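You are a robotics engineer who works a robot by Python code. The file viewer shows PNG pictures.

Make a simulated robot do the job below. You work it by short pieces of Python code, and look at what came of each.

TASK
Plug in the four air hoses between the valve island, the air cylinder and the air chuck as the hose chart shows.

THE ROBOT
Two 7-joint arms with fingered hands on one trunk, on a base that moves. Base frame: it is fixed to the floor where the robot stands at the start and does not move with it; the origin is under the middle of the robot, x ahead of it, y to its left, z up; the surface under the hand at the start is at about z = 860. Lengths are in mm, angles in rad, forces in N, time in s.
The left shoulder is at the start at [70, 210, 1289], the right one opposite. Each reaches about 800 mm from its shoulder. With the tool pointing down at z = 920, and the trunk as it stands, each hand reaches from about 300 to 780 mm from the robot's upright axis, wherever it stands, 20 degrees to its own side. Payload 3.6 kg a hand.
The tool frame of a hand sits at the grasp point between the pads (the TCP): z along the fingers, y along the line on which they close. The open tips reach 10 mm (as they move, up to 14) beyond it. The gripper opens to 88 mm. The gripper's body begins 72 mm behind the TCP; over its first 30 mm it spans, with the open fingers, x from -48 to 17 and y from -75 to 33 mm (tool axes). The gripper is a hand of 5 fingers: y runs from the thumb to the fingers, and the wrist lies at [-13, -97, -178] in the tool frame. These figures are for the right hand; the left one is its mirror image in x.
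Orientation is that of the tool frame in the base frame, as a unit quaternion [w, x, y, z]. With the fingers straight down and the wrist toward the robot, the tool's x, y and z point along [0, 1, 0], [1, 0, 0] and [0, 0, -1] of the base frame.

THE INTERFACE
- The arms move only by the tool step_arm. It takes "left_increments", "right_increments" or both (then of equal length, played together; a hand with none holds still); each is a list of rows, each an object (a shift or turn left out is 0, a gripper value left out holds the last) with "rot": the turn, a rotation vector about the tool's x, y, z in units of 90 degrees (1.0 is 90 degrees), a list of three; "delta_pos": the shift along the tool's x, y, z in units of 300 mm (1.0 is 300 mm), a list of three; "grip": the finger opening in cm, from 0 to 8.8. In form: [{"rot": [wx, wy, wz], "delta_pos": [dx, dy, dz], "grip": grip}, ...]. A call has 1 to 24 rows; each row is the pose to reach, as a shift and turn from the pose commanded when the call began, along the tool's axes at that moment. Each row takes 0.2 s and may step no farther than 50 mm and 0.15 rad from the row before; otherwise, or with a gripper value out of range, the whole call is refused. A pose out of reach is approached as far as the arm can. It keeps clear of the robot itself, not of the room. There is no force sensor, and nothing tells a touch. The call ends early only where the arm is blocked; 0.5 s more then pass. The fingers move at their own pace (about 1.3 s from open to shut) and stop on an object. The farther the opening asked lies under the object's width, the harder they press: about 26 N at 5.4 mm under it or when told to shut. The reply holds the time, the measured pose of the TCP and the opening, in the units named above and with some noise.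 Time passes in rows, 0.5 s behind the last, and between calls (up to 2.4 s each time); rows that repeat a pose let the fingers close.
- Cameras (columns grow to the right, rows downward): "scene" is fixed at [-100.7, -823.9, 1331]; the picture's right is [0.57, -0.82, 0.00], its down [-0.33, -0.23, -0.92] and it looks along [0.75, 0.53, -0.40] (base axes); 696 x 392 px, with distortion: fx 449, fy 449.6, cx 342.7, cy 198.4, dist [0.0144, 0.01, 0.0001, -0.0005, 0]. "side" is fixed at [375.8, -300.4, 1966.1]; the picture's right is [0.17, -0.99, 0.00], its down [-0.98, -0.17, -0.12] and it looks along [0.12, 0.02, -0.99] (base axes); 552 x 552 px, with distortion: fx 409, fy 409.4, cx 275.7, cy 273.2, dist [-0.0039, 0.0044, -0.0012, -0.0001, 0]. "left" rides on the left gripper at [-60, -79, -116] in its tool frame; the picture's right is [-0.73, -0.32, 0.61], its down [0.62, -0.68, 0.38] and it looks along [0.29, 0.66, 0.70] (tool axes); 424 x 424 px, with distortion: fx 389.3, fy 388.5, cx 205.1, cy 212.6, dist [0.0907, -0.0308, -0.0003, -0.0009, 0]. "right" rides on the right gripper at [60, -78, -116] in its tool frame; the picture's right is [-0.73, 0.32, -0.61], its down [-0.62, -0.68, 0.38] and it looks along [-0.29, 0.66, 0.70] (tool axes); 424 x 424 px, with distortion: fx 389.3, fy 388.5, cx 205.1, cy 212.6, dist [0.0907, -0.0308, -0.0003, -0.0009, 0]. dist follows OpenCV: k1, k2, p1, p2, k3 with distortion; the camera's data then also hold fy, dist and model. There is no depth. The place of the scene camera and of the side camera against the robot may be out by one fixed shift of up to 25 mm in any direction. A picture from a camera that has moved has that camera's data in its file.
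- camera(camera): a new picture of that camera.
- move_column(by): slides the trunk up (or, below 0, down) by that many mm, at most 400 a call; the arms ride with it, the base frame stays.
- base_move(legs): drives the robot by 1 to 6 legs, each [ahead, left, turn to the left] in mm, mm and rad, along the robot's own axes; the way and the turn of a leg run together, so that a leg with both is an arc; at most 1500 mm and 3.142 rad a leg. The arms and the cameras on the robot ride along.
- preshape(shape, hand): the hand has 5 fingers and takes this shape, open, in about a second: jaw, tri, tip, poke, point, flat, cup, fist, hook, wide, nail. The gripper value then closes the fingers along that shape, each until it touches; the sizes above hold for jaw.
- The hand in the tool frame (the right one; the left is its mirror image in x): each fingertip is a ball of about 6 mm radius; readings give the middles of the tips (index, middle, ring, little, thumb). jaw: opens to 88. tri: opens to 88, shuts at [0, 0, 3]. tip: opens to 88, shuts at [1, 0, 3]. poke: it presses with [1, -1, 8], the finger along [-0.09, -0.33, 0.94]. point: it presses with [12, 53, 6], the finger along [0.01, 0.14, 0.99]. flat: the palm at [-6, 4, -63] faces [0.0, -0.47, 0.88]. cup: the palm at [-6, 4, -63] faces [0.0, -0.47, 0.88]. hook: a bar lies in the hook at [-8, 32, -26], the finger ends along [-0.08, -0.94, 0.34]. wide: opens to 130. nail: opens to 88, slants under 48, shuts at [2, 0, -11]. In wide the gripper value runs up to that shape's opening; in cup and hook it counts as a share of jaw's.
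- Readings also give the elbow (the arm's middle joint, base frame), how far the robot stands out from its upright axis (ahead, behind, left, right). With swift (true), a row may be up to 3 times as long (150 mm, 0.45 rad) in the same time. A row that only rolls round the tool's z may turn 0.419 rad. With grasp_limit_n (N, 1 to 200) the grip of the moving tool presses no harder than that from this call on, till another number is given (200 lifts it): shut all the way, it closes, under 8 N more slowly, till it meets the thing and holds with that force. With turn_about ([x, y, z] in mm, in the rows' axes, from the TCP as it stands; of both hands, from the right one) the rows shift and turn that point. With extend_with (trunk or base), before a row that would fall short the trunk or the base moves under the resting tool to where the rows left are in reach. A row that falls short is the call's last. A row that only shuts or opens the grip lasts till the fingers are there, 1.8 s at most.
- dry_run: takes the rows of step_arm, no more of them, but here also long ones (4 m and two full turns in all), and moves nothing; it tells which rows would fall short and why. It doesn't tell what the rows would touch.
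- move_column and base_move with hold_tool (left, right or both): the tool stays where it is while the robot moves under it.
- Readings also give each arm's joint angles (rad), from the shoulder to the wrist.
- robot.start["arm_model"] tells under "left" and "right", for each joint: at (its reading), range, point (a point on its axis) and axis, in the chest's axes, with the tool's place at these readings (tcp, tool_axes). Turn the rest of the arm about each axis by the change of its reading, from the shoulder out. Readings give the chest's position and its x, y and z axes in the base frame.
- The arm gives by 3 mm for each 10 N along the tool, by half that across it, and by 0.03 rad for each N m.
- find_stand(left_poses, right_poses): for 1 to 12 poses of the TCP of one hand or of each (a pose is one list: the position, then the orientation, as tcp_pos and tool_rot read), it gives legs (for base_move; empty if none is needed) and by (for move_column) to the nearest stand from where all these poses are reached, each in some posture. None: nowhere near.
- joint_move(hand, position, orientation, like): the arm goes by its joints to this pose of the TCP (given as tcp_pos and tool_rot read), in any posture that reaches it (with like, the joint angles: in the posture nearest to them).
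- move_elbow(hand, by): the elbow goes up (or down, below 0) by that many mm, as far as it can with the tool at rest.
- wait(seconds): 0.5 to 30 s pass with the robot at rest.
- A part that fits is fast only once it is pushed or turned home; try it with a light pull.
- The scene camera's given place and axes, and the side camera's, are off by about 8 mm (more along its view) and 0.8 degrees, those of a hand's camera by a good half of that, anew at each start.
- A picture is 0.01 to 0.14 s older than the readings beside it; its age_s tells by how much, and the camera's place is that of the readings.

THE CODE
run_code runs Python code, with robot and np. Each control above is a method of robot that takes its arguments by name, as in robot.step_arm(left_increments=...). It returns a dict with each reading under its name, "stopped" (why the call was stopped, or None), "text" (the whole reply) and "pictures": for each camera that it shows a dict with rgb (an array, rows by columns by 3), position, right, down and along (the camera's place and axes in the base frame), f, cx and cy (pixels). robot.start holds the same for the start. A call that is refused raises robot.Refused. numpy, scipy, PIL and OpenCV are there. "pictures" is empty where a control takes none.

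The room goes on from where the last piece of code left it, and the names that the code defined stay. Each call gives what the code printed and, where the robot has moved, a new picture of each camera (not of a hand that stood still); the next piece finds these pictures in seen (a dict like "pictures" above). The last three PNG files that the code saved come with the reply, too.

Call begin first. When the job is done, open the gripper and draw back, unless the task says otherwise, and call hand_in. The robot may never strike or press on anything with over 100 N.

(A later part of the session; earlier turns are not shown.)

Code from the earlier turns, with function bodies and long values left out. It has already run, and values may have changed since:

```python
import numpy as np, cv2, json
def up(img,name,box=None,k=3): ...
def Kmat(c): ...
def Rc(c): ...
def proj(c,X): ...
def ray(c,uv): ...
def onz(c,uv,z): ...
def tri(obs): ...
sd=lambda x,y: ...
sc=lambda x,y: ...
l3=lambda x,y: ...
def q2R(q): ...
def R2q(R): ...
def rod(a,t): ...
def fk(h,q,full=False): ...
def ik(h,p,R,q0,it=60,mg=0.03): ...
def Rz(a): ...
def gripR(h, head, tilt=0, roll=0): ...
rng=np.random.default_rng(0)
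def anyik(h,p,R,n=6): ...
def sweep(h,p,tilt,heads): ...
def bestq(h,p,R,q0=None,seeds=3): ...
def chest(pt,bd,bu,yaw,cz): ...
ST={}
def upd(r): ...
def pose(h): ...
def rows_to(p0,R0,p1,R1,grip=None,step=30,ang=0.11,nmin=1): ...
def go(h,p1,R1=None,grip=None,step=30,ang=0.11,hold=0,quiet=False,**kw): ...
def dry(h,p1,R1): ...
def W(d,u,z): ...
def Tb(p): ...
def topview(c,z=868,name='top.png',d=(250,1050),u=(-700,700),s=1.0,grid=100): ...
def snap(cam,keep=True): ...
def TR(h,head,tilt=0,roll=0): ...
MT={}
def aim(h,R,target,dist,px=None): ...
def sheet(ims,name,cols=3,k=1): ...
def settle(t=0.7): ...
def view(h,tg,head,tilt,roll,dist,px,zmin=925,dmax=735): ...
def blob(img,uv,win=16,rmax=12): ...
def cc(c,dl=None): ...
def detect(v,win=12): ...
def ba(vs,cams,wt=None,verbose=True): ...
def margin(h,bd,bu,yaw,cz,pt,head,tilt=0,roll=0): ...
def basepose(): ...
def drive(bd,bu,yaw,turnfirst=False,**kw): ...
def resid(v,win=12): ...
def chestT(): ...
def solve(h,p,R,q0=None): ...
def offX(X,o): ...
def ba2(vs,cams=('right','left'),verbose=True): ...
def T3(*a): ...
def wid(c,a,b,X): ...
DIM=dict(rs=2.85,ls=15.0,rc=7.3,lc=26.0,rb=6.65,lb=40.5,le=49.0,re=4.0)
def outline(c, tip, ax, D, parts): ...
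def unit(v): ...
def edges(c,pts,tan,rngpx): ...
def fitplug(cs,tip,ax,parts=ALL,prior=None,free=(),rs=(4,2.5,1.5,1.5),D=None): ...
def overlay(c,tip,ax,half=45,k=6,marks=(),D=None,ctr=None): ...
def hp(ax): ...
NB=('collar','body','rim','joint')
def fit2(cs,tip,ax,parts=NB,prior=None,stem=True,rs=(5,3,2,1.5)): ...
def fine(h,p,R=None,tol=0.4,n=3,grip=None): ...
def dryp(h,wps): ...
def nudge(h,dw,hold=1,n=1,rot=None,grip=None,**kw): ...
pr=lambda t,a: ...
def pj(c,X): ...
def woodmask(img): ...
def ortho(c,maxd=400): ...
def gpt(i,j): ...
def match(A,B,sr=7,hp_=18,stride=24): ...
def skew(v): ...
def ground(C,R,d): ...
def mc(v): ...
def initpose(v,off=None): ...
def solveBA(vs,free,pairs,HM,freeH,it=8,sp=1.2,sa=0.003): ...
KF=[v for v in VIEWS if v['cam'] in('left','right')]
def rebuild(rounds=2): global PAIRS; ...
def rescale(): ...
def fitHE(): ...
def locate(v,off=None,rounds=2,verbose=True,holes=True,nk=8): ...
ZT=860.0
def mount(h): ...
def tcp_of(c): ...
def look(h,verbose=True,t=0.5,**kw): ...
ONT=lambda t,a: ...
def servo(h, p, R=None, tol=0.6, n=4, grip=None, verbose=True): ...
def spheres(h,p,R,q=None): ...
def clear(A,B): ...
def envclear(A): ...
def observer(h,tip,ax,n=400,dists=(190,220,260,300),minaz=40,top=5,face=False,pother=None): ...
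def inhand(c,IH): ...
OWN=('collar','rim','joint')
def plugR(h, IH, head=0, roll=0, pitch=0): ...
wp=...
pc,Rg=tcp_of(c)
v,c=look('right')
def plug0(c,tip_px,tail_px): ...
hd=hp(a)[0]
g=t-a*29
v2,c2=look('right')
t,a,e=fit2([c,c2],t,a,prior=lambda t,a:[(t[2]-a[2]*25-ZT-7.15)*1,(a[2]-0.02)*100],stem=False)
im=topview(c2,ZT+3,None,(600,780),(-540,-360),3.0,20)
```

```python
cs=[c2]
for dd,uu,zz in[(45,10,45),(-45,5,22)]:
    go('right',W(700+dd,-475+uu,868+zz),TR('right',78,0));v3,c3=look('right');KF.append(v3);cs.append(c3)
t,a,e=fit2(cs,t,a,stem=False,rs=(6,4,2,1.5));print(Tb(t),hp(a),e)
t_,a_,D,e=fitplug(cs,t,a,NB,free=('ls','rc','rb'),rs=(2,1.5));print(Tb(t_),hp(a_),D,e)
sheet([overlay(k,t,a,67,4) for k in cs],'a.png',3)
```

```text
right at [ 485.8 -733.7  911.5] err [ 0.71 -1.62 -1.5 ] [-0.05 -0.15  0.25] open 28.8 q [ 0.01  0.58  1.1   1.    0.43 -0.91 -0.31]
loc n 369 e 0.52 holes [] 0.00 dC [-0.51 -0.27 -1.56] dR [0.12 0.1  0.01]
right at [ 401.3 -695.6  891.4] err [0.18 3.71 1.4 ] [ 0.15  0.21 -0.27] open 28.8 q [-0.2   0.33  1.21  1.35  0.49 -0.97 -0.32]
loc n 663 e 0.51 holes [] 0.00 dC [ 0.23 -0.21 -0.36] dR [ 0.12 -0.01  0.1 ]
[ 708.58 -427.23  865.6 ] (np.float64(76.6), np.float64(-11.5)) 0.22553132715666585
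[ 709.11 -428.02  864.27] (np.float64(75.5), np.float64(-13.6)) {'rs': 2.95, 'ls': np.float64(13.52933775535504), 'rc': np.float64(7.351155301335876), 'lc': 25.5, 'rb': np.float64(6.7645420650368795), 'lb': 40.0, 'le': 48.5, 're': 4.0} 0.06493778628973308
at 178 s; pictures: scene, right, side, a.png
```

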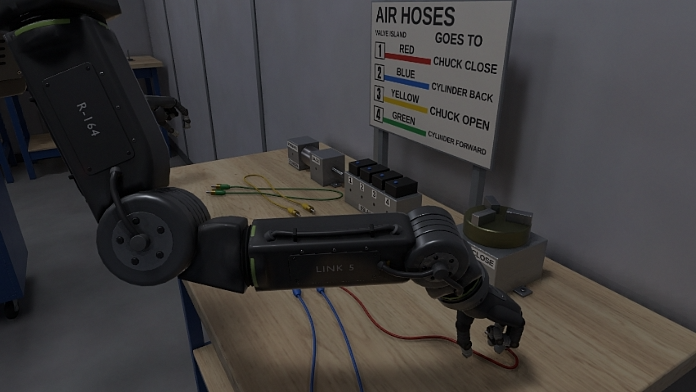

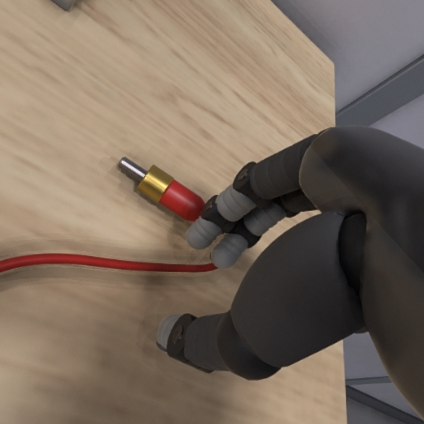

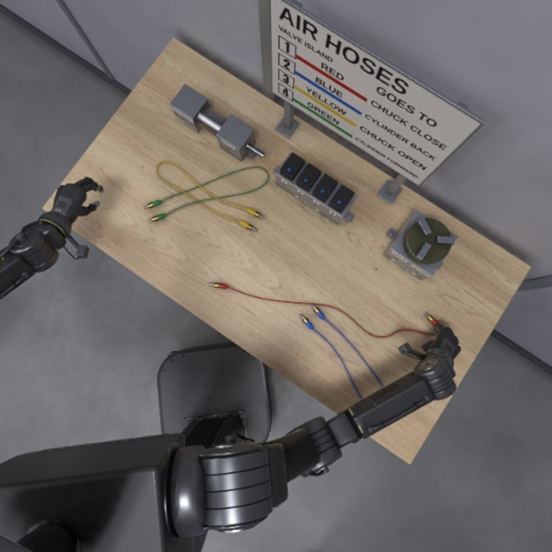

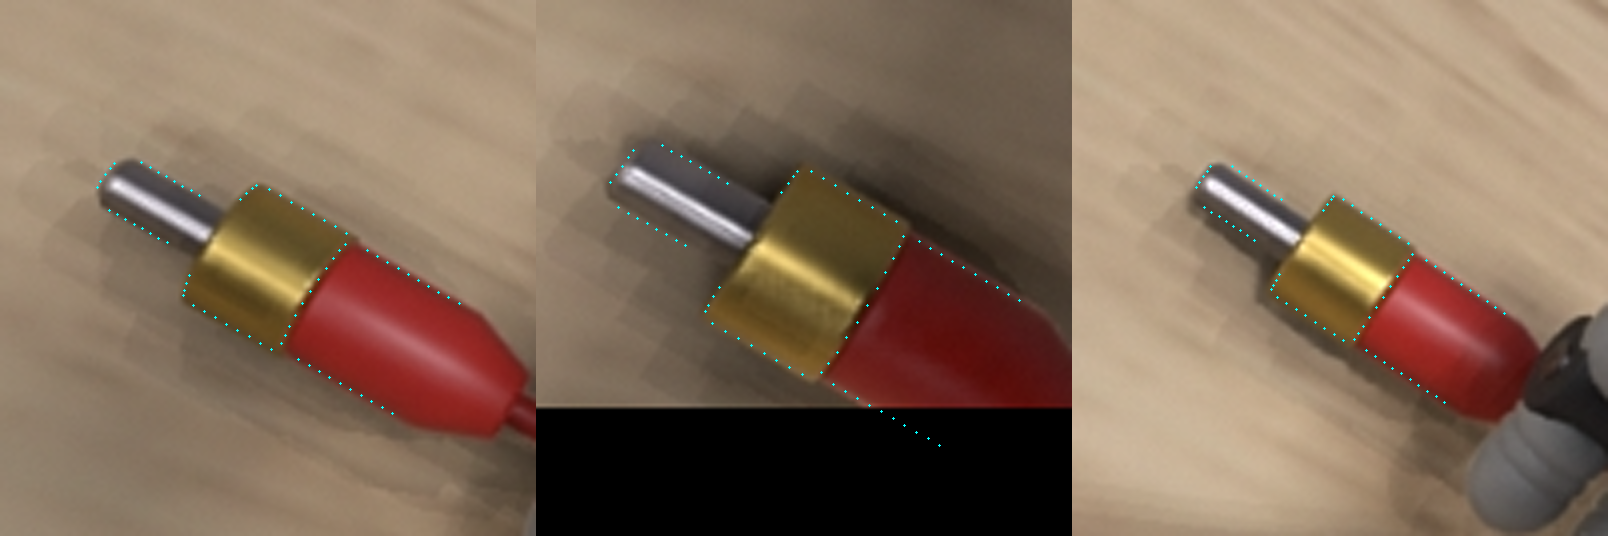

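```python
DIM.update(rs=2.95,ls=14.5,rc=7.35,lc=26.5,rb=6.76,lb=41.0,le=49.5)
t,a,e=fit2(cs,t_+a_*1.0,a_,stem=False,rs=(2,1.5));print(Tb(t),hp(a),e)
def grasp_pose(h,t,a,s=30.0,inpitch=6.0,dz=0.3):
    hd,pt=hp(a);R=TR(h,hd,pt+inpitch);g=t-a*s-R[:,2]*(2.7-dz)
    return g,R
g,R=grasp_pose('right',t,a);print(Tb(g))
go('right',g+[0,0,22],R)
servo('right',g+[0,0,12],R,tol=1.2,n=2)
v,c=servo('right',g,R,tol=0.7)
pc,Rg=tcp_of(c);tips=pc+np.array(ST['right_fingertips'])@Rg.T;print(Tb(tips[[0,1,4]]))
im=overlay(c,t,a,75,4,marks=tips[[0,1,4]])
nudge('right',[0,0,0],grip=1.8,hold=0,grasp_limit_n=18)
nudge('right',[0,0,0],grip=0.0,hold=2);print(ST['right_opening'],ST['right_fingertips'])
nudge('right',[0,0,25],n=3);print(ST['right_opening'],ST['right_fingertips'])
v,c=look('right');pc,Rg=tcp_of(c)
def own(c,IH,wy=1.5):
    pc,Rg=tcp_of(c);t,a=inhand(c,IH);y0=(IH['t']-IH['a']*30)[1];ay=IH['a'][1]
    t,a,e=fit2([c],t,a,OWN,prior=lambda t,a:[((Rg.T@(t-a*30-pc))[1]-y0)*wy,((Rg.T@a)[1]-ay)*15])
    o=dict(t=Rg.T@(t-pc),a=Rg.T@a);print('own',o['t'],o['a'].round(3).tolist(),'e %.2f'%e);return o
IH=own(c,dict(t=np.array([30,0,5.]),a=unit([1,0,0.1])))
sheet([im,overlay(c,*inhand(c,IH),75,4)],'a.png',2)
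```

```text
[ 709.36 -427.11  863.98] (np.float64(75.5), np.float64(-13.7)) 0.07010677430693854
[ 702.16 -455.02  873.45]
right at [ 449.  -708.7  894.6] err [-1.25 -3.46 -0.85] [-0.23 -0.06  0.09] open 28.8 q [-0.05  0.4   1.11  1.24  0.21 -0.92 -0.2 ]
 servo [ 704.4  -458.77  893.6 ] err [-2.24  3.75 -8.15] [ 0.16  0.01 -0.14] 853
 servo [ 700.38 -454.81  886.51] err [ 1.78 -0.21 -1.05] [ 0.15  0.05 -0.13] 839
 servo [ 701.61 -454.94  885.45] err [ 0.55 -0.08 -0.  ] [-0.2   0.07  0.36] 837
 servo [ 701.64 -454.87  885.48] err [  0.53  -0.15 -12.03] [-0.2   0.08  0.37] 839
 servo [ 702.23 -453.94  874.48] err [-0.07 -1.08 -1.03] [-0.19  0.01 -0.15] 788
 servo [ 702.68 -455.13  873.24] err [-0.51  0.11  0.21] [-0.19  0.02 -0.13] 777
[[ 724.83 -454.1   868.24]
 [ 720.7  -467.77  870.93]
 [ 680.68 -449.95  870.69]]
7.8 [[8.6, 9.7, 4.1], [-7.9, 10.5, 3.6], [-21.1, -5.7, -51.1], [-29.8, -5.8, -56.2], [-0.8, -10.6, 2.2]]
0.0 [[6.8, 4.6, 4.1], [-7.2, 4.1, 3.9], [-20.4, -5.9, -47.1], [-30.2, -7.7, -52.4], [-0.6, -5.6, 3.5]]
loc n 928 e 0.50 holes [] 0.00 dC [ 0.38 -0.24 -0.15] dR [-0.05  0.1  -0.02]
own [28.73  1.05  5.96] [0.991, 0.033, 0.13] e 0.10
at 189 s; pictures: scene, right, side, a.png
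```

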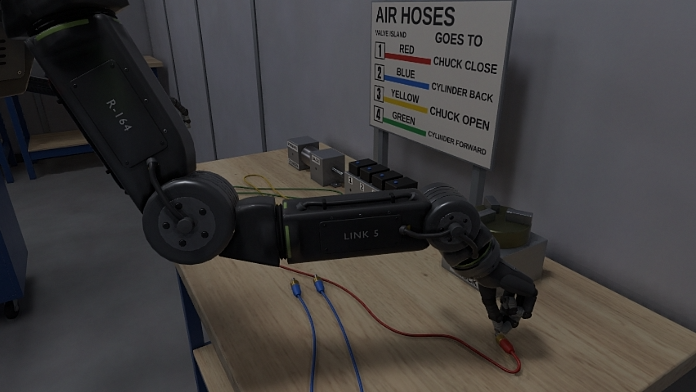

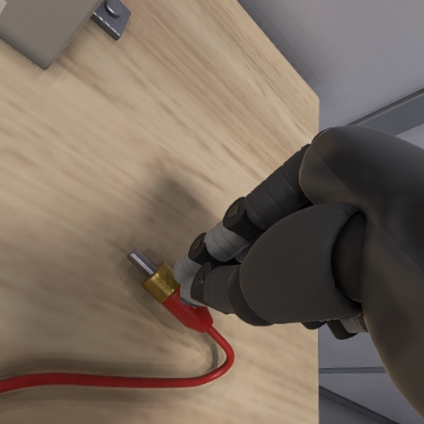

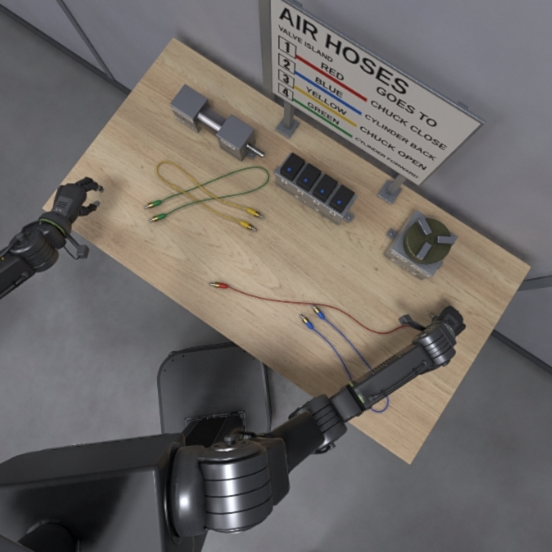

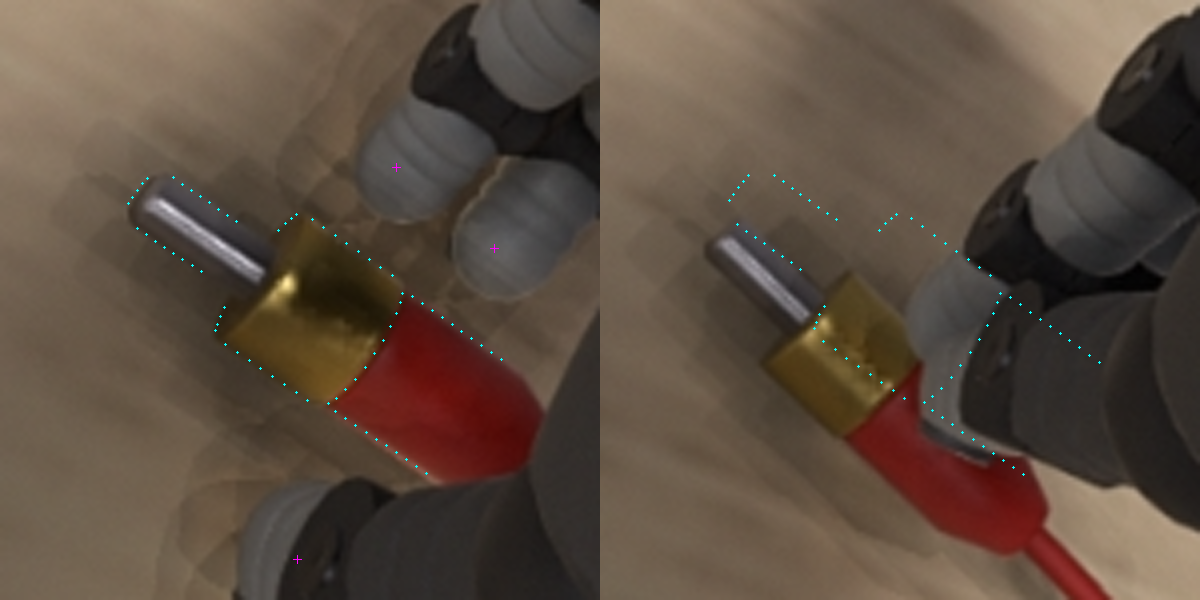

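```python
nudge('right',[0,0,40],n=2,grip=1.3,grasp_limit_n=200)
wp=[(W(620,-300,950),TR('right',80,0,-10)),(W(540,-20,960),TR('right',140,0,-10))]
print(dryp('right',wp))
for w in wp:go('right',*w)
pR,RR=pose('right');So=spheres('right',pR,RR,np.array(ST['right_joint angles']));cp,cR=chestT();best=[]
for i in range(1500):
    a_=(rng.uniform(-190,-100),rng.uniform(-35,45),rng.uniform(0,60));R=TR('left',*a_);d=rng.choice([200,230,260]);px=(rng.uniform(280,330),rng.uniform(110,260))
    tgt=pR-RR[:,2]*20;p=aim('left',R,tgt,d,px);w=unit(p+R@MT['left'][1]-tgt)
    if w@RR[:,0]<0.9:continue
    q,ok=ik('left',cR.T@(p-cp),cR.T@R,np.array(ST['left_joint angles']),40,0.1)
    if not ok:continue
    Sh=spheres('left',p,R,q)
    if envclear(Sh)<20 or clear(Sh,So)<20:continue
    best.append((w@RR[:,0],np.array(a_),d,Tb(p),p,R,q))
best.sort(key=lambda b:-b[0])
for b in best[:5]:print(b[:4],b[6])
```

```text
every row is in reach
right at [ 440.2 -527.   947.5] err [ 0.43  3.1  -2.5 ] [-0.17  0.36 -0.14] open 6.6 q [-0.26 -0.07  0.94  2.02  0.15 -0.99  0.01]
right at [ 480.4 -244.2  961.7] err [-2.69 -2.07  1.7 ] [-0.43 -0.08  0.21] open 6.7 q [-0.42  0.45  0.07  2.15  0.4  -0.89  0.05]
(np.float64(0.9998514627326566), array([-106.92,   33.06,   40.73]), np.int64(200), array([514.11,  44.99, 933.34])) [ 0.7  -0.02 -1.47  0.76 -0.17  0.64  1.26]
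(np.float64(0.9995075438300447), array([-139.08,   -6.61,   55.7 ]), np.int64(260), array([474.65,  82.24, 978.07])) [ 0.45  0.17 -1.03  1.15 -0.68  0.74  1.03]
(np.float64(0.9992899301810247), array([-150.56,  -32.16,   44.16]), np.int64(260), array([480.15, 101.13, 979.31])) [ 0.38  0.23 -0.98  1.37 -0.99  0.49  0.99]
(np.float64(0.9992181996524147), array([-126.69,   11.73,   54.21]), np.int64(230), array([501.66,  64.65, 977.66])) [ 0.61  0.08 -1.21  0.96 -0.47  0.75  1.11]
(np.float64(0.9991067619874301), array([-121.16,    7.07,   48.25]), np.int64(230), array([506.37,  86.44, 947.12])) [ 0.54  0.11 -1.14  1.02 -0.58  0.56  1.12]
at 198 s; pictures: scene, right, side
```

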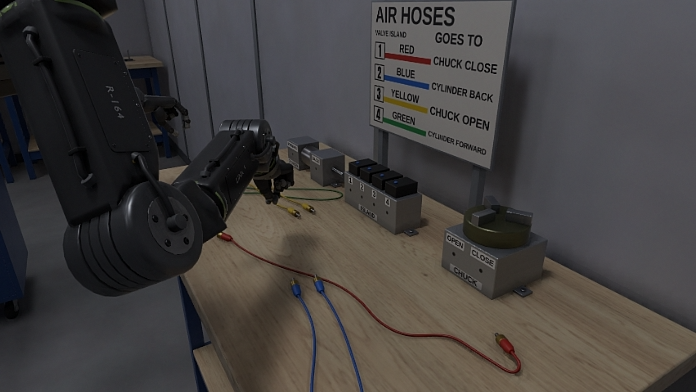

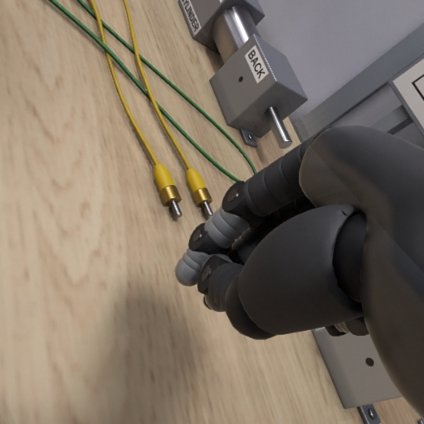

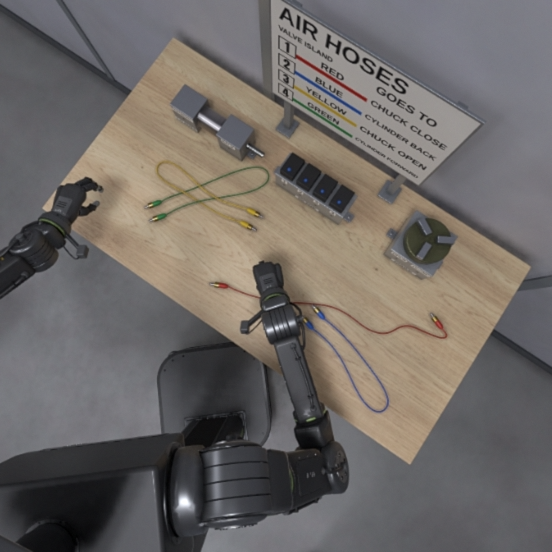

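```python
print(ST['right_fingertips'])
nudge('right',[0,0,0],grip=4.0,hold=3);print(ST['right_opening'],ST['right_fingertips'])
b=best[3];pL,RL=b[4],b[5]
print(dryp('left',[(pL+W(-20,110,10),RL),(pL+W(-5,15,0),RL)]))
go('left',pL+W(-20,110,10),RL);go('left',pL+W(-5,15,0),RL)
def profile(c,h,half=50,s=4,x=4):
    p,R=pose(h);yy=np.arange(-half,half,1/s);zz=np.arange(-80,20,1/s);Y,Z=np.meshgrid(yy,zz)
    X=p+np.stack([np.full(Y.shape,x),Y,Z],-1)@R.T;uv,_=pj(c,X);uv=uv.astype('f4')
    im=cv2.remap(np.clip(255*(c['rgb']/255)**0.6,0,255).astype(np.uint8),uv[...,0],uv[...,1],cv2.INTER_CUBIC)
    for tp in np.array(ST[h+'_fingertips'])[[0,1,4]]:cv2.circle(im,(int((tp[1]+half)*s),int((tp[2]+80)*s)),6*s,(255,0,255),1)
    cv2.drawMarker(im,(half*s,80*s),(0,255,0),0,10,1);return im
ims=[]
for sh in('tri','jaw','tip','nail'):
    upd(robot.preshape(shape=sh,hand='right'))
    for g_ in(2.4,1.0):
        nudge('right',[0,0,0],grip=g_,hold=3);settle();im=profile(cc(snap('left',False)),'right');cv2.putText(im,'%s %s'%(sh,g_),(5,20),0,0.6,(255,255,0),1);ims.append(im);print(sh,g_,ST['right_opening'],ST['right_fingertips'])
sheet(ims,'a.png',4)
```

```text
[[5.9, 1.2, 0.2], [-8.2, -2.3, -4.8], [-21.3, -4.9, -46.3], [-30.9, -7.1, -52.0], [0.9, 8.2, -5.7]]
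40.2 [[7.0, 25.7, 3.1], [-7.3, 25.5, 2.9], [-21.3, -4.9, -46.3], [-30.9, -7.1, -52.0], [0.0, -27.2, 1.7]]
every row is in reach
left at [512.4 -41.1 986.3] err [ 1.68 -0.29 -1.36] [-0.01 -0.26 -0.14] open 18.6 q [ 0.79  0.24 -1.38  0.87 -0.17  0.95  1.04]
left at [ 485.2 -132.4  974.3] err [ 0.23  1.08 -3.36] [ 0.6   0.15 -0.09] open 18.6 q [ 0.7   0.15 -1.4   0.99 -0.19  0.74  0.99]
tri 2.4 23.0 [[7.0, 17.8, 2.8], [-6.5, 17.6, 3.3], [-21.2, -5.3, -46.3], [-29.9, -7.4, -52.3], [0.2, -19.2, 4.4]]
tri 1.0 8.8 [[7.3, 10.8, 3.8], [-6.8, 10.8, 3.5], [-20.5, -6.1, -47.4], [-29.9, -7.4, -52.3], [-0.1, -11.1, 2.6]]
jaw 2.4 24.8 [[5.0, 17.4, 3.5], [-8.8, 17.4, 3.0], [-23.2, 18.9, 0.7], [-36.2, 20.1, -9.8], [0.0, -19.1, 2.4]]
jaw 1.0 11.4 [[4.9, 10.1, 2.5], [-9.2, 10.9, 2.6], [-23.1, 12.5, 0.2], [-35.9, 13.3, -9.9], [0.2, -12.4, 1.4]]
tip 2.4 21.5 [[-0.3, 17.0, 4.0], [-7.3, -2.8, -38.8], [-20.9, -6.4, -45.8], [-31.1, -7.0, -51.8], [-0.2, -19.1, 3.8]]
tip 1.0 8.8 [[-0.3, 9.8, 4.1], [-7.7, -3.4, -39.4], [-20.3, -6.1, -46.3], [-31.1, -7.0, -51.8], [0.3, -12.0, 2.4]]
nail 2.4 23.8 [[1.8, 17.4, -11.9], [-7.3, -3.1, -39.4], [-20.3, -6.1, -46.3], [-31.5, -5.9, -51.8], [1.9, -19.5, -11.1]]
nail 1.0 9.5 [[2.2, 11.4, -11.0], [-7.2, -3.1, -39.9], [-21.4, -6.6, -45.9], [-30.2, -5.4, -52.1], [2.5, -11.8, -11.3]]
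at 231 s; pictures: scene, right, left, side, a.png
```

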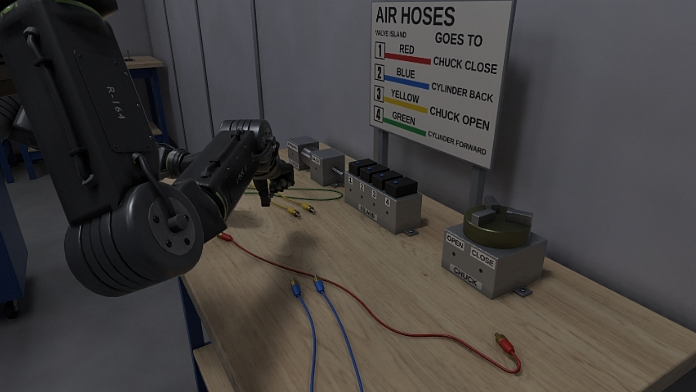

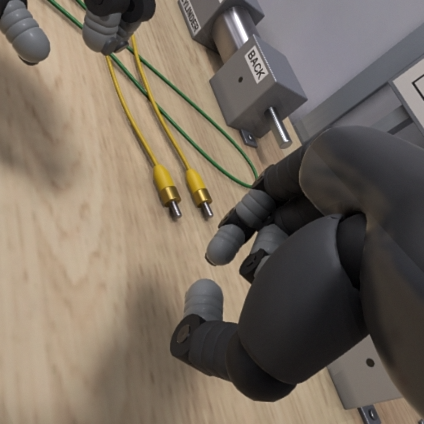

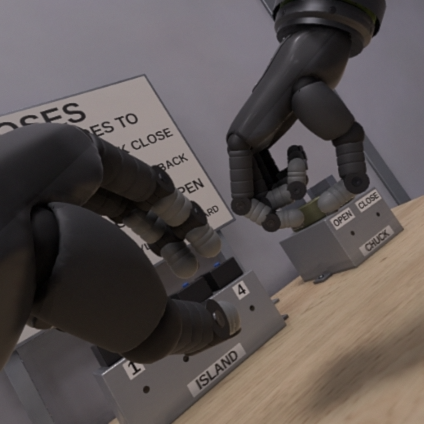

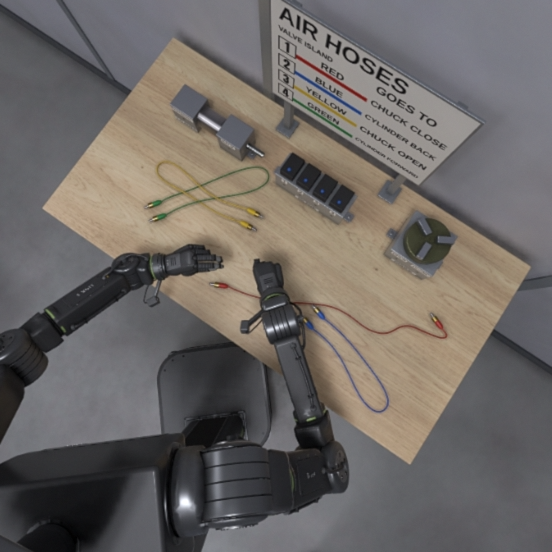

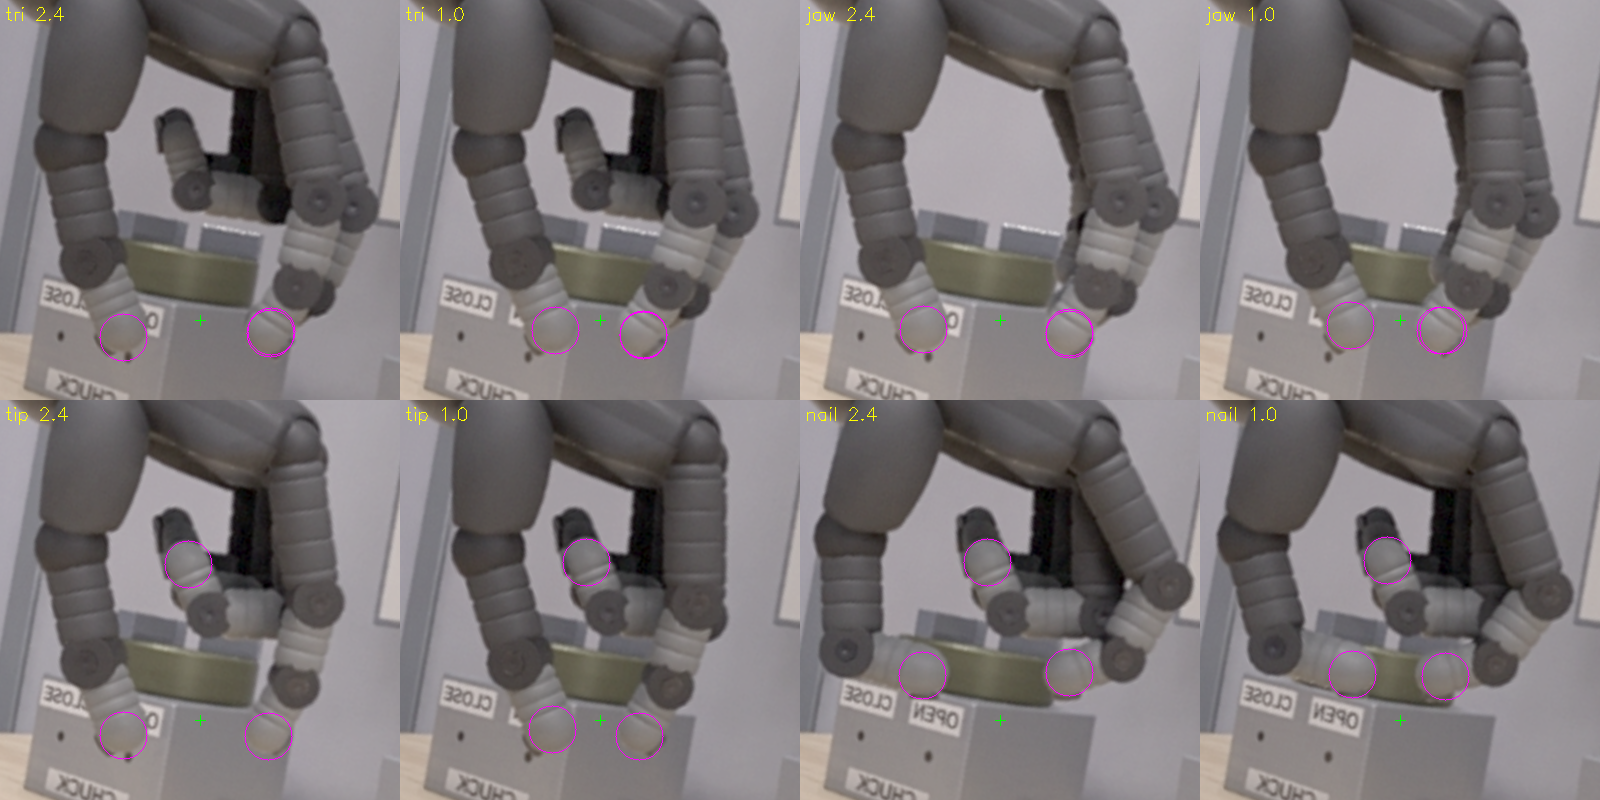

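```python
go('left',pL+W(-20,150,10),RL)
upd(robot.preshape(shape='tri',hand='right'));nudge('right',[0,0,0],grip=3.0,hold=1)
S1=snap('side',False);topview(S1,868+12,'top.png',(350,650),(-100,250),2.0,50)
go('right',W(460,10,905),TR('right',105));v,c=look('right');KF.append(v)
```

```text
left at [529.3  -3.  989.2] err [2.   1.41 1.54] [-0.53  0.28 -0.17] open 18.6 q [ 0.83  0.22 -1.36  0.7  -0.17  1.1   1.07]
right at [ 423.3 -182.5  904.7] err [ 0.57 -0.84 -0.3 ] [ 0.4  -0.11  0.01] open 30.0 q [-0.39  0.05 -0.18  2.09 -0.42 -1.18  0.71]
loc n 278 e 0.58 holes ['1', '2', '3'] 0.14 dC [ 0.04 -0.24 -0.23] dR [-0.05  0.01 -0.05]
at 238 s; pictures: scene, right, left, side, top.png
```

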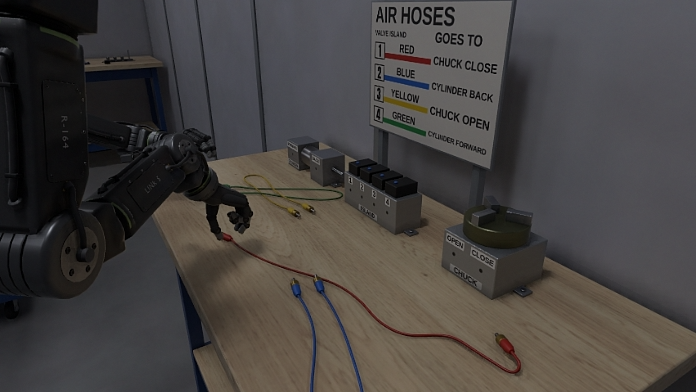

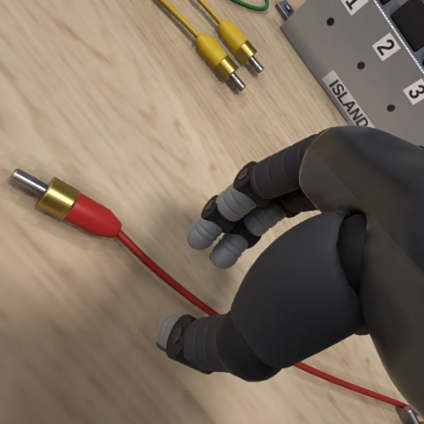

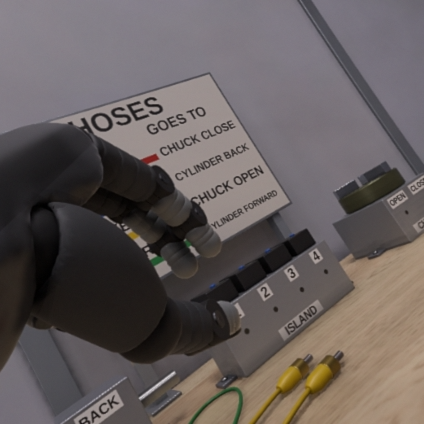

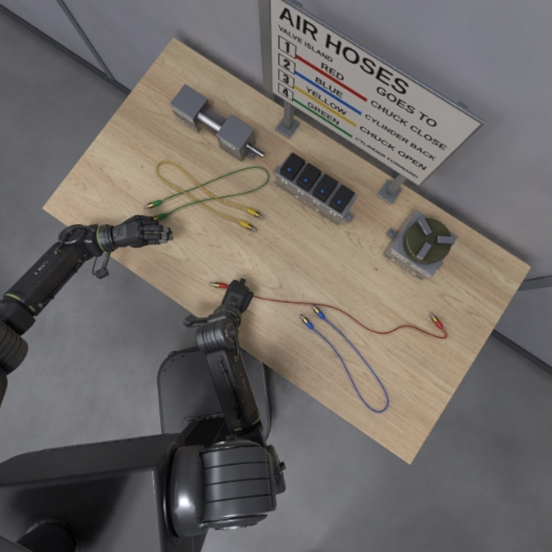

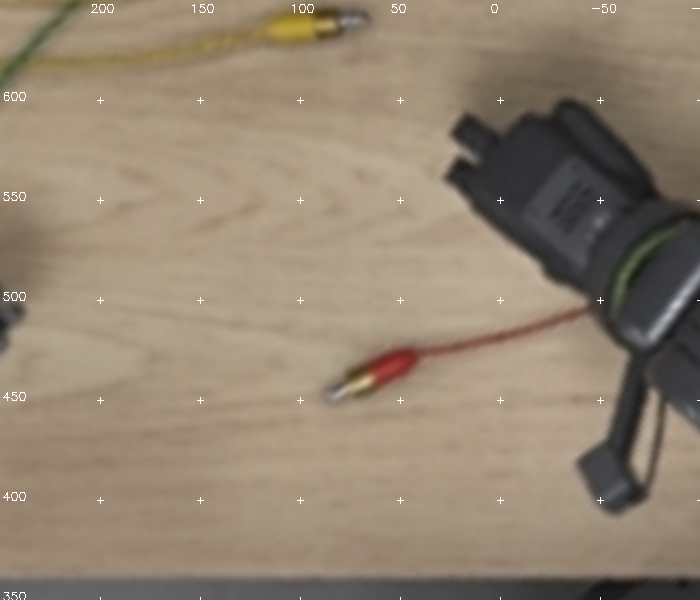

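```python
FLAT=lambda t,a:[(t[2]-a[2]*25-ZT-7.4)*2,(a[2]-0.02)*60]
t,a=plug0(c,(13,174),(119,232));t,a,e=fit2([c],t,a,prior=FLAT,stem=False);print(Tb(t),hp(a),e);cB=c
g,R=grasp_pose('right',t,a,inpitch=0)
go('right',g+[0,0,22],R)
def front_obs(h,tgt,dirn,n=2500,mindot=0.9,dists=(200,230,260)):
    o='right' if h=='left' else 'left';sg=1 if h=='right' else -1;yaw=basepose()[2]
    So=spheres(o,*pose(o),np.array(ST[o+'_joint angles']));cp,cR=chestT();best=[]
    for i in range(n):
        a_=(yaw+sg*rng.uniform(70,250),rng.uniform(-35,45),-sg*rng.uniform(0,60));R=TR(h,*a_);d=rng.choice(dists);px=(205-sg*rng.uniform(70,140),rng.uniform(110,330))
        p=aim(h,R,tgt,d,px);w=unit(p+R@MT[h][1]-tgt)
        if w@dirn<mindot or envclear(spheres(h,p,R))<12:continue
        q,ok=ik(h,cR.T@(p-cp),cR.T@R,np.array(ST[h+'_joint angles']),40,0.1)
        if not ok:continue
        Sh=spheres(h,p,R,q)
        if envclear(Sh)<12 or clear(Sh,So)<20:continue
        best.append((w@dirn,np.array(a_),d,Tb(p),p,R,q))
    best.sort(key=lambda b:-b[0])
    for b in best[:4]:print(b[:4],b[6])
    return best
best=front_obs('left',t-a*25,a,5000,0.85)
```

```text
[450.05  90.52 867.83] (np.float64(115.2), np.float64(1.1)) 0.05502231855894562
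right at [ 442.6 -134.6  893.6] err [-4.86 -0.3   1.93] [-0.21 -0.25  0.11] open 30.0 q [-0.22  0.23 -0.39  1.96 -0.32 -1.19  0.81]
(np.float64(0.9837328854211737), array([-164.54,  -27.92,   39.58]), np.int64(260), array([453.87, 208.95, 897.84])) [ 0.79  0.06 -1.4   0.35 -0.35  1.24  0.52]
(np.float64(0.9665313447412283), array([-169.1 ,  -24.31,   43.59]), np.int64(230), array([440.63, 154.83, 895.11])) [ 0.76  0.   -1.44  0.34 -0.36  1.3   0.56]
(np.float64(0.9566614376260677), array([-169.24,  -28.99,   29.14]), np.int64(230), array([477.11, 176.39, 910.88])) [ 0.85  0.15 -1.52  0.73 -0.48  0.92  0.65]
(np.float64(0.9552888795813772), array([-156.46,  -16.07,   45.28]), np.int64(230), array([447.58, 165.25, 899.29])) [ 0.74  0.1  -1.42  0.53 -0.32  1.14  0.69]
at 239 s; pictures: scene, right, side
```

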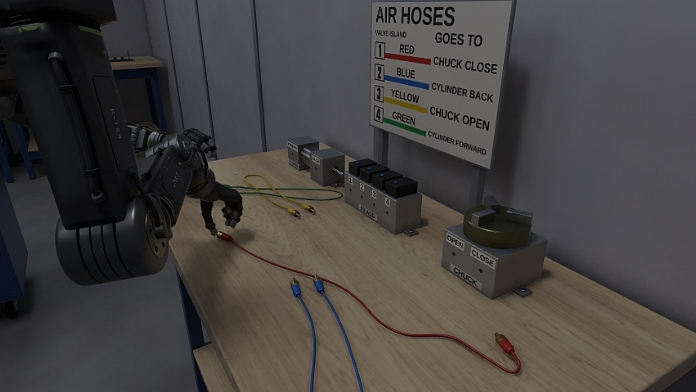

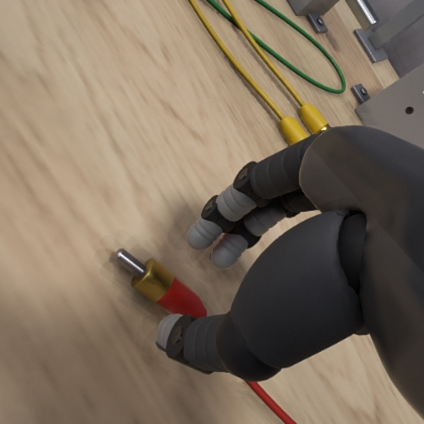

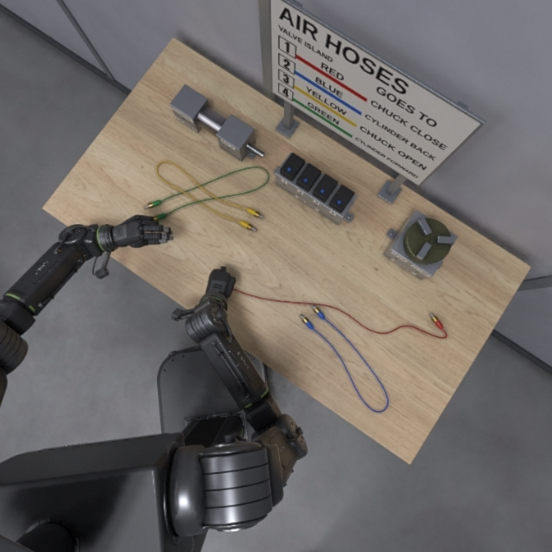

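```python
b=best[3];pL,RL=b[4]+[0,0,14],b[5]
print(dryp('left',[(pL+W(-5,40,40),RL),(pL,RL)]))
go('left',pL+W(-5,40,40),RL);go('left',pL,RL)
g[2]=ZT+9.0
servo('right',g+[0,0,10],R,tol=1.2,n=2)
v,c=servo('right',g,R,tol=0.6,n=3)
def crop(c,X,half=40,k=5,gam=0.7,txt=None):
    m=proj(c,X)[0];x0,y0=int(m[0])-half,int(m[1])-half
    im=np.pad(c['rgb'],((400,400),(400,400),(0,0)))[y0+400:y0+400+2*half,x0+400:x0+400+2*half]
    im=cv2.resize(np.clip(255*(im/255)**gam,0,255).astype(np.uint8),None,fx=k,fy=k,interpolation=cv2.INTER_CUBIC)
    if txt:cv2.putText(im,txt,(5,18),0,0.55,(255,255,0),1)
    return im
vL,cL=look('left');ims=[crop(cL,g,txt='open')];X0=g.copy()
def both(txt):
    l=snap('left',False);l.update({k:cL[k] for k in('position','right','down','along')});r=cc(snap('right',False))
    print(txt,ST['right_opening'],[ST['right_fingertips'][i] for i in(0,1,4)])
    return [crop(l,X0,txt=txt),crop(r,tcp_of(r)[0]+tcp_of(r)[1]@[8,0,2],66,3,txt=txt)]
ims=both('open')
for g_ in(1.5,1.1,0.7,0.0):
    nudge('right',[0,0,0],grip=g_,hold=2);ims+=both('g%.1f'%g_)
nudge('right',[0,0,6],n=2);ims+=both('lift6')
sheet(ims,'a.png',4)
```

```text
every row is in reach
left at [487.8   1.7 951.4] err [-0.05 -1.53 -1.89] [ 0.11 -0.25  0.36] open 18.6 q [ 0.81  0.32 -1.42  0.88 -0.33  1.03  0.82]
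left at [474.5 -36.2 915.1] err [-1.31 -0.96  1.81] [ 0.35  0.15 -0.53] open 18.6 q [ 0.74  0.2  -1.43  0.74 -0.34  1.05  0.74]
 servo [460.15  62.73 892.31] err [  2.72   0.62 -13.31] [ 0.04  0.15 -0.06] 523
 servo [462.62  64.42 878.26] err [ 0.24 -1.07  0.74] [ 0.05  0.15 -0.03] 523
 servo [463.58  63.39 879.7 ] err [-0.72 -0.04 -0.7 ] [ 0.23 -0.6  -0.07] 509
 servo [463.65  63.39 879.65] err [ -0.78  -0.04 -10.65] [ 0.24 -0.58 -0.07] 524
 servo [463.65  62.81 869.38] err [-0.79  0.53 -0.38] [ 0.09  0.05 -0.05] 502
 servo [463.77  63.77 869.33] err [-0.9  -0.42 -0.33] [-0.18  0.3   0.29] 492
 servo [462.7   63.32 869.16] err [ 0.17  0.03 -0.16] [-0.19  0.27 -0.23] 519
loc n 32 e 0.38 holes ['3'] 0.03 dC [ 2.16 -0.09 -0.49] dR [-0.1  -0.06 -0.03]
open 29.1 [[7.4, 20.7, 3.2], [-8.1, 21.0, 2.8], [0.0, -21.5, 2.6]]
g1.5 14.9 [[5.7, 12.2, 2.1], [-8.1, 10.9, 2.0], [1.4, -10.9, 1.1]]
g1.1 13.1 [[7.0, 11.1, 3.9], [-7.2, 11.5, 2.1], [-0.6, -10.1, 0.2]]
g0.7 9.9 [[4.8, 10.7, 3.6], [-7.9, 8.9, 2.2], [2.2, -9.3, 1.9]]
g0.0 8.2 [[3.9, 8.9, 2.7], [-8.1, 9.4, 3.2], [-0.6, -9.9, 2.3]]
lift6 3.0 [[7.4, -3.9, -1.9], [-9.0, -4.8, -2.9], [1.0, 15.2, -8.5]]
at 256 s; pictures: scene, right, left, side, a.png
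```

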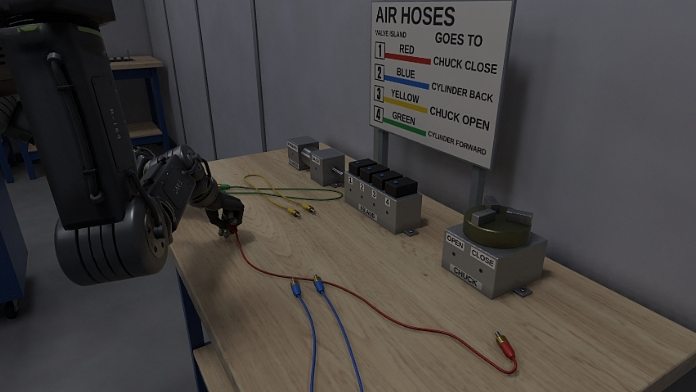

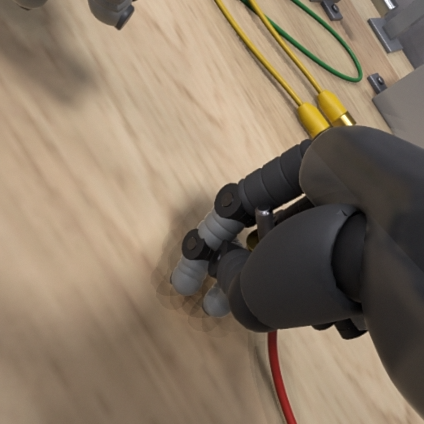

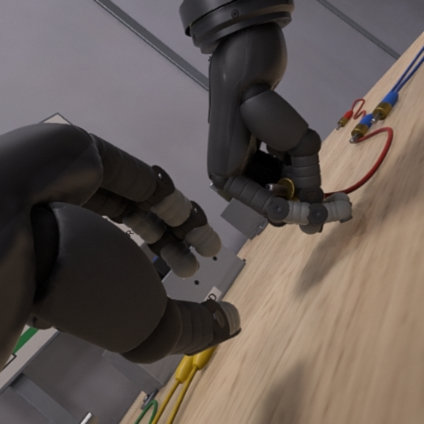

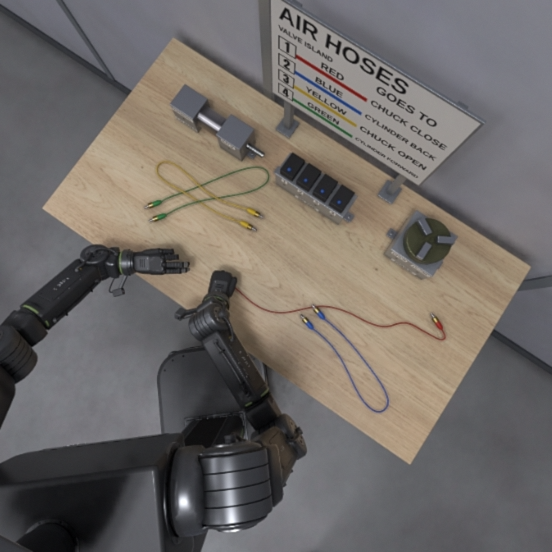

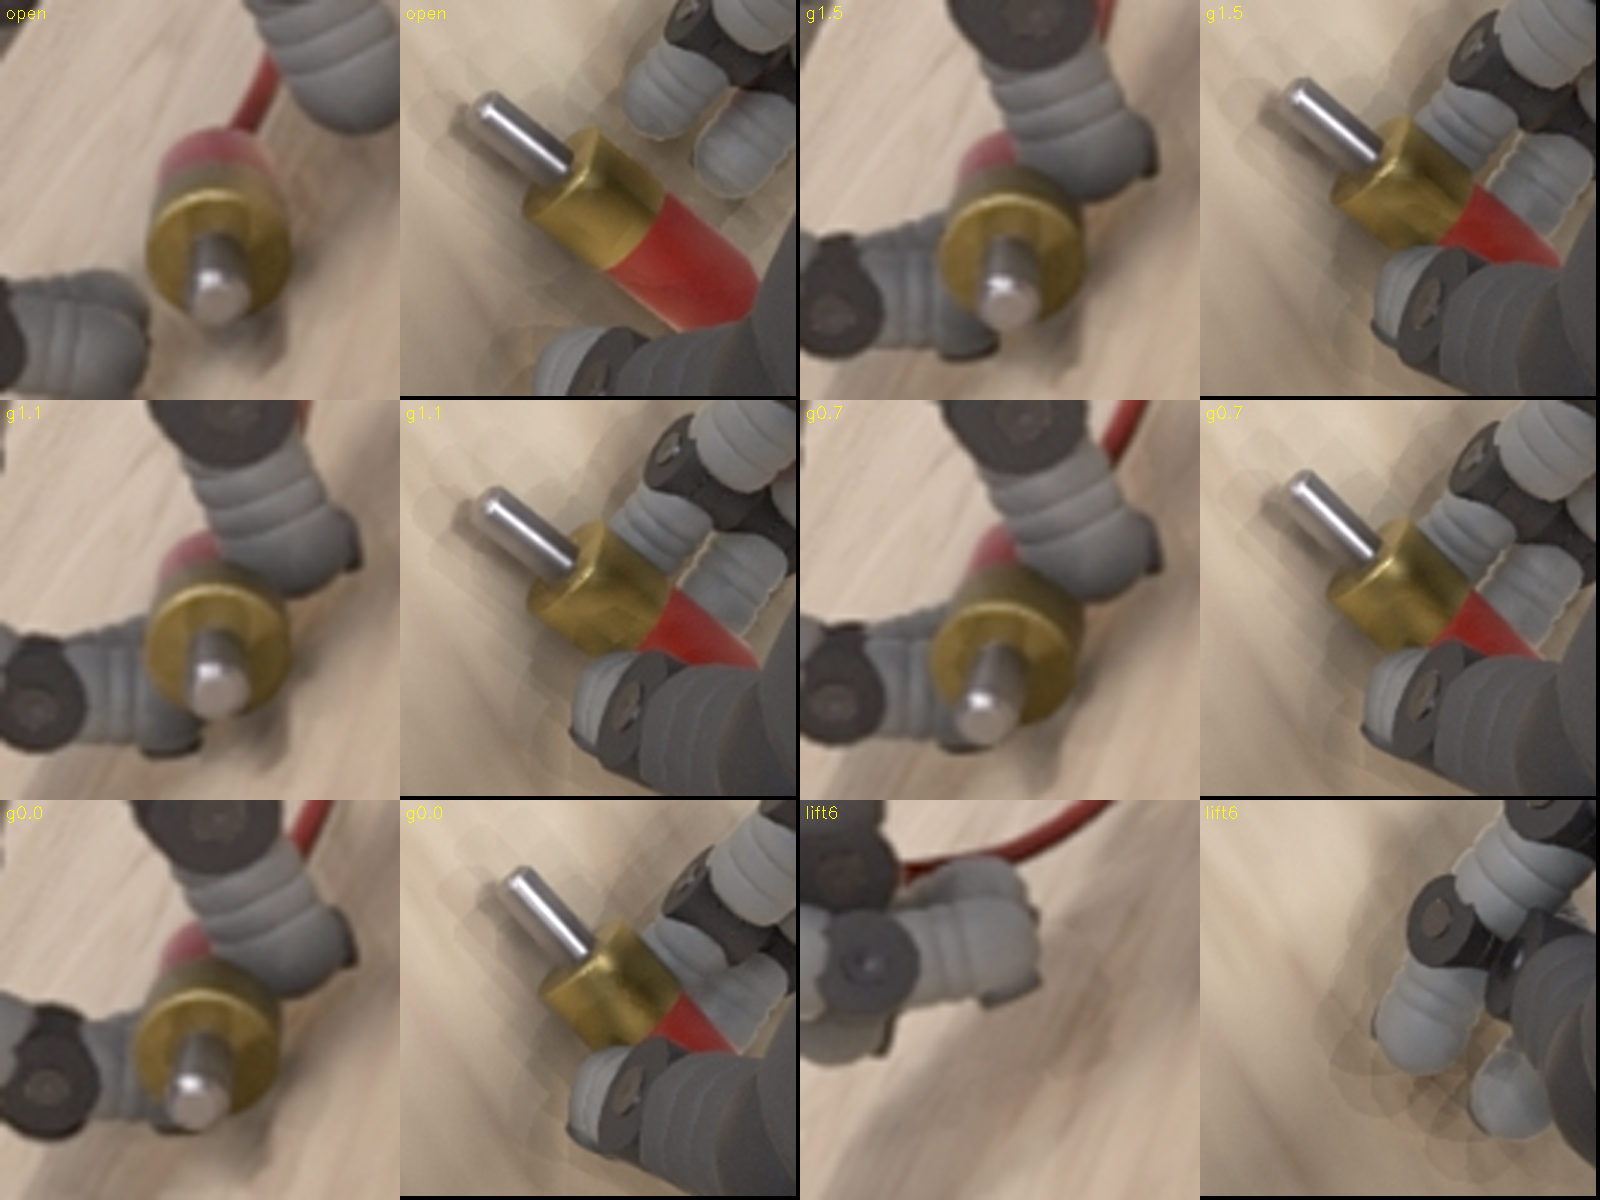

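```python
nudge('right',[0,0,-3],hold=0)
nudge('right',[0,0,0],grip=1.2,hold=1);nudge('right',[0,0,0],grip=3.4,hold=2)
print(ST['right_opening'],ST['right_fingertips'])
nudge('right',[0,0,30],n=3)
v,c=look('right')
```

```text
32.9 [[7.1, 23.7, 2.6], [-6.3, 22.5, 3.0], [-20.6, -4.7, -47.2], [-29.8, -7.5, -52.0], [0.0, -23.6, 2.5]]
loc n 548 e 0.54 holes ['1'] 0.13 dC [-0.25  0.3   0.32] dR [ 0.    0.07 -0.16]
at 262 s; pictures: scene, right, side
```

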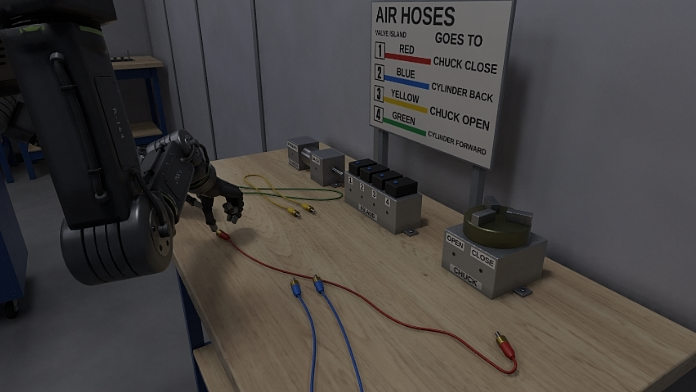

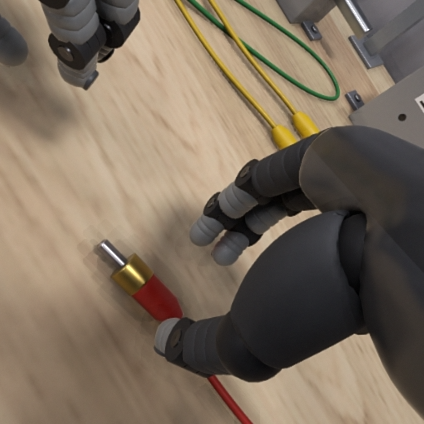

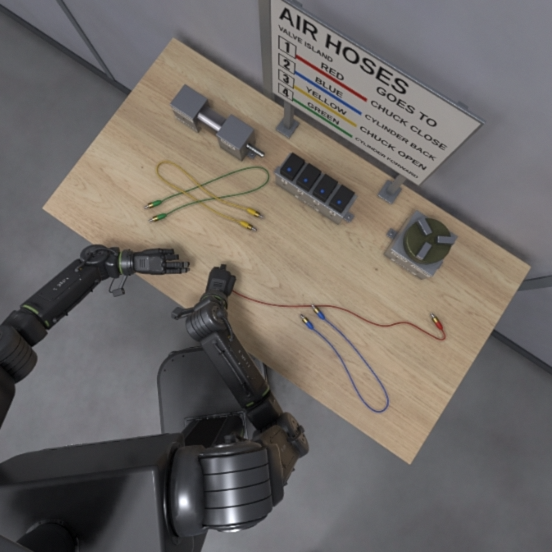

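```python
t,a=plug0(c,(101,243),(172,315));t,a,e=fit2([c],t,a,prior=FLAT,stem=False);print(Tb(t),hp(a),e)
g,R=grasp_pose('right',t,a,s=30,inpitch=3);g[2]=ZT+9.5
servo('right',g+[0,0,12],R,tol=1.2,n=2,grip=3.0)
v,c=servo('right',g,R,tol=0.6,n=3);X0=g+[0,0,5]
nudge('right',[0,0,0],grip=1.1,hold=3);ims=both('g1.1')
nudge('right',[0,0,10],n=2);ims+=both('lift10')
settle(3);ims+=both('3s')
settle(8);ims+=both('11s')
nudge('right',W(15,0,0),n=1);nudge('right',W(-15,15,0),n=1);nudge('right',W(0,-15,0),n=1);ims+=both('shake')
settle(15);ims+=both('+15s')
sheet(ims,'a.png',4)
```

```text
[454.33  99.43 867.87] (np.float64(105.4), np.float64(1.2)) 0.060529259738753546
 servo [462.9   63.9  900.31] err [ -0.58   6.43 -18.81] [ 2.81  1.22 -9.98] 550
 servo [461.52  69.89 882.13] err [ 0.8   0.45 -0.63] [ 0.16 -0.44  0.13] 461
 servo [461.5   69.9  882.09] err [  0.82   0.44 -12.59] [ 0.2  -0.43  0.14] 464
 servo [462.83  71.05 873.54] err [-0.51 -0.71 -4.04] [-0.41  1.01  0.21] 497
 servo [461.83  69.9  873.32] err [ 0.49  0.43 -3.82] [ 0.02  1.02 -0.29] 483
 servo [461.8   70.98 873.47] err [ 0.52 -0.65 -3.97] [-0.32  0.31  0.  ] 487
g1.1 11.2 [[6.7, 9.2, 2.2], [-8.2, 8.1, 0.5], [0.5, -9.7, 1.8]]
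lift10 13.3 [[7.6, 11.6, 2.9], [-6.9, 14.8, 5.0], [0.1, -12.2, 2.8]]
3s 12.1 [[6.7, 11.0, 3.5], [-6.2, 11.0, 3.4], [0.1, -12.2, 2.8]]
11s 12.1 [[6.7, 11.0, 3.5], [-6.2, 11.0, 3.4], [0.1, -12.2, 2.8]]
shake 12.0 [[6.7, 11.0, 3.5], [-6.2, 11.0, 3.4], [0.1, -12.2, 2.8]]
+15s 12.0 [[6.7, 11.0, 3.5], [-6.2, 11.0, 3.4], [0.1, -12.2, 2.8]]
at 305 s; pictures: scene, right, side, a.png
```

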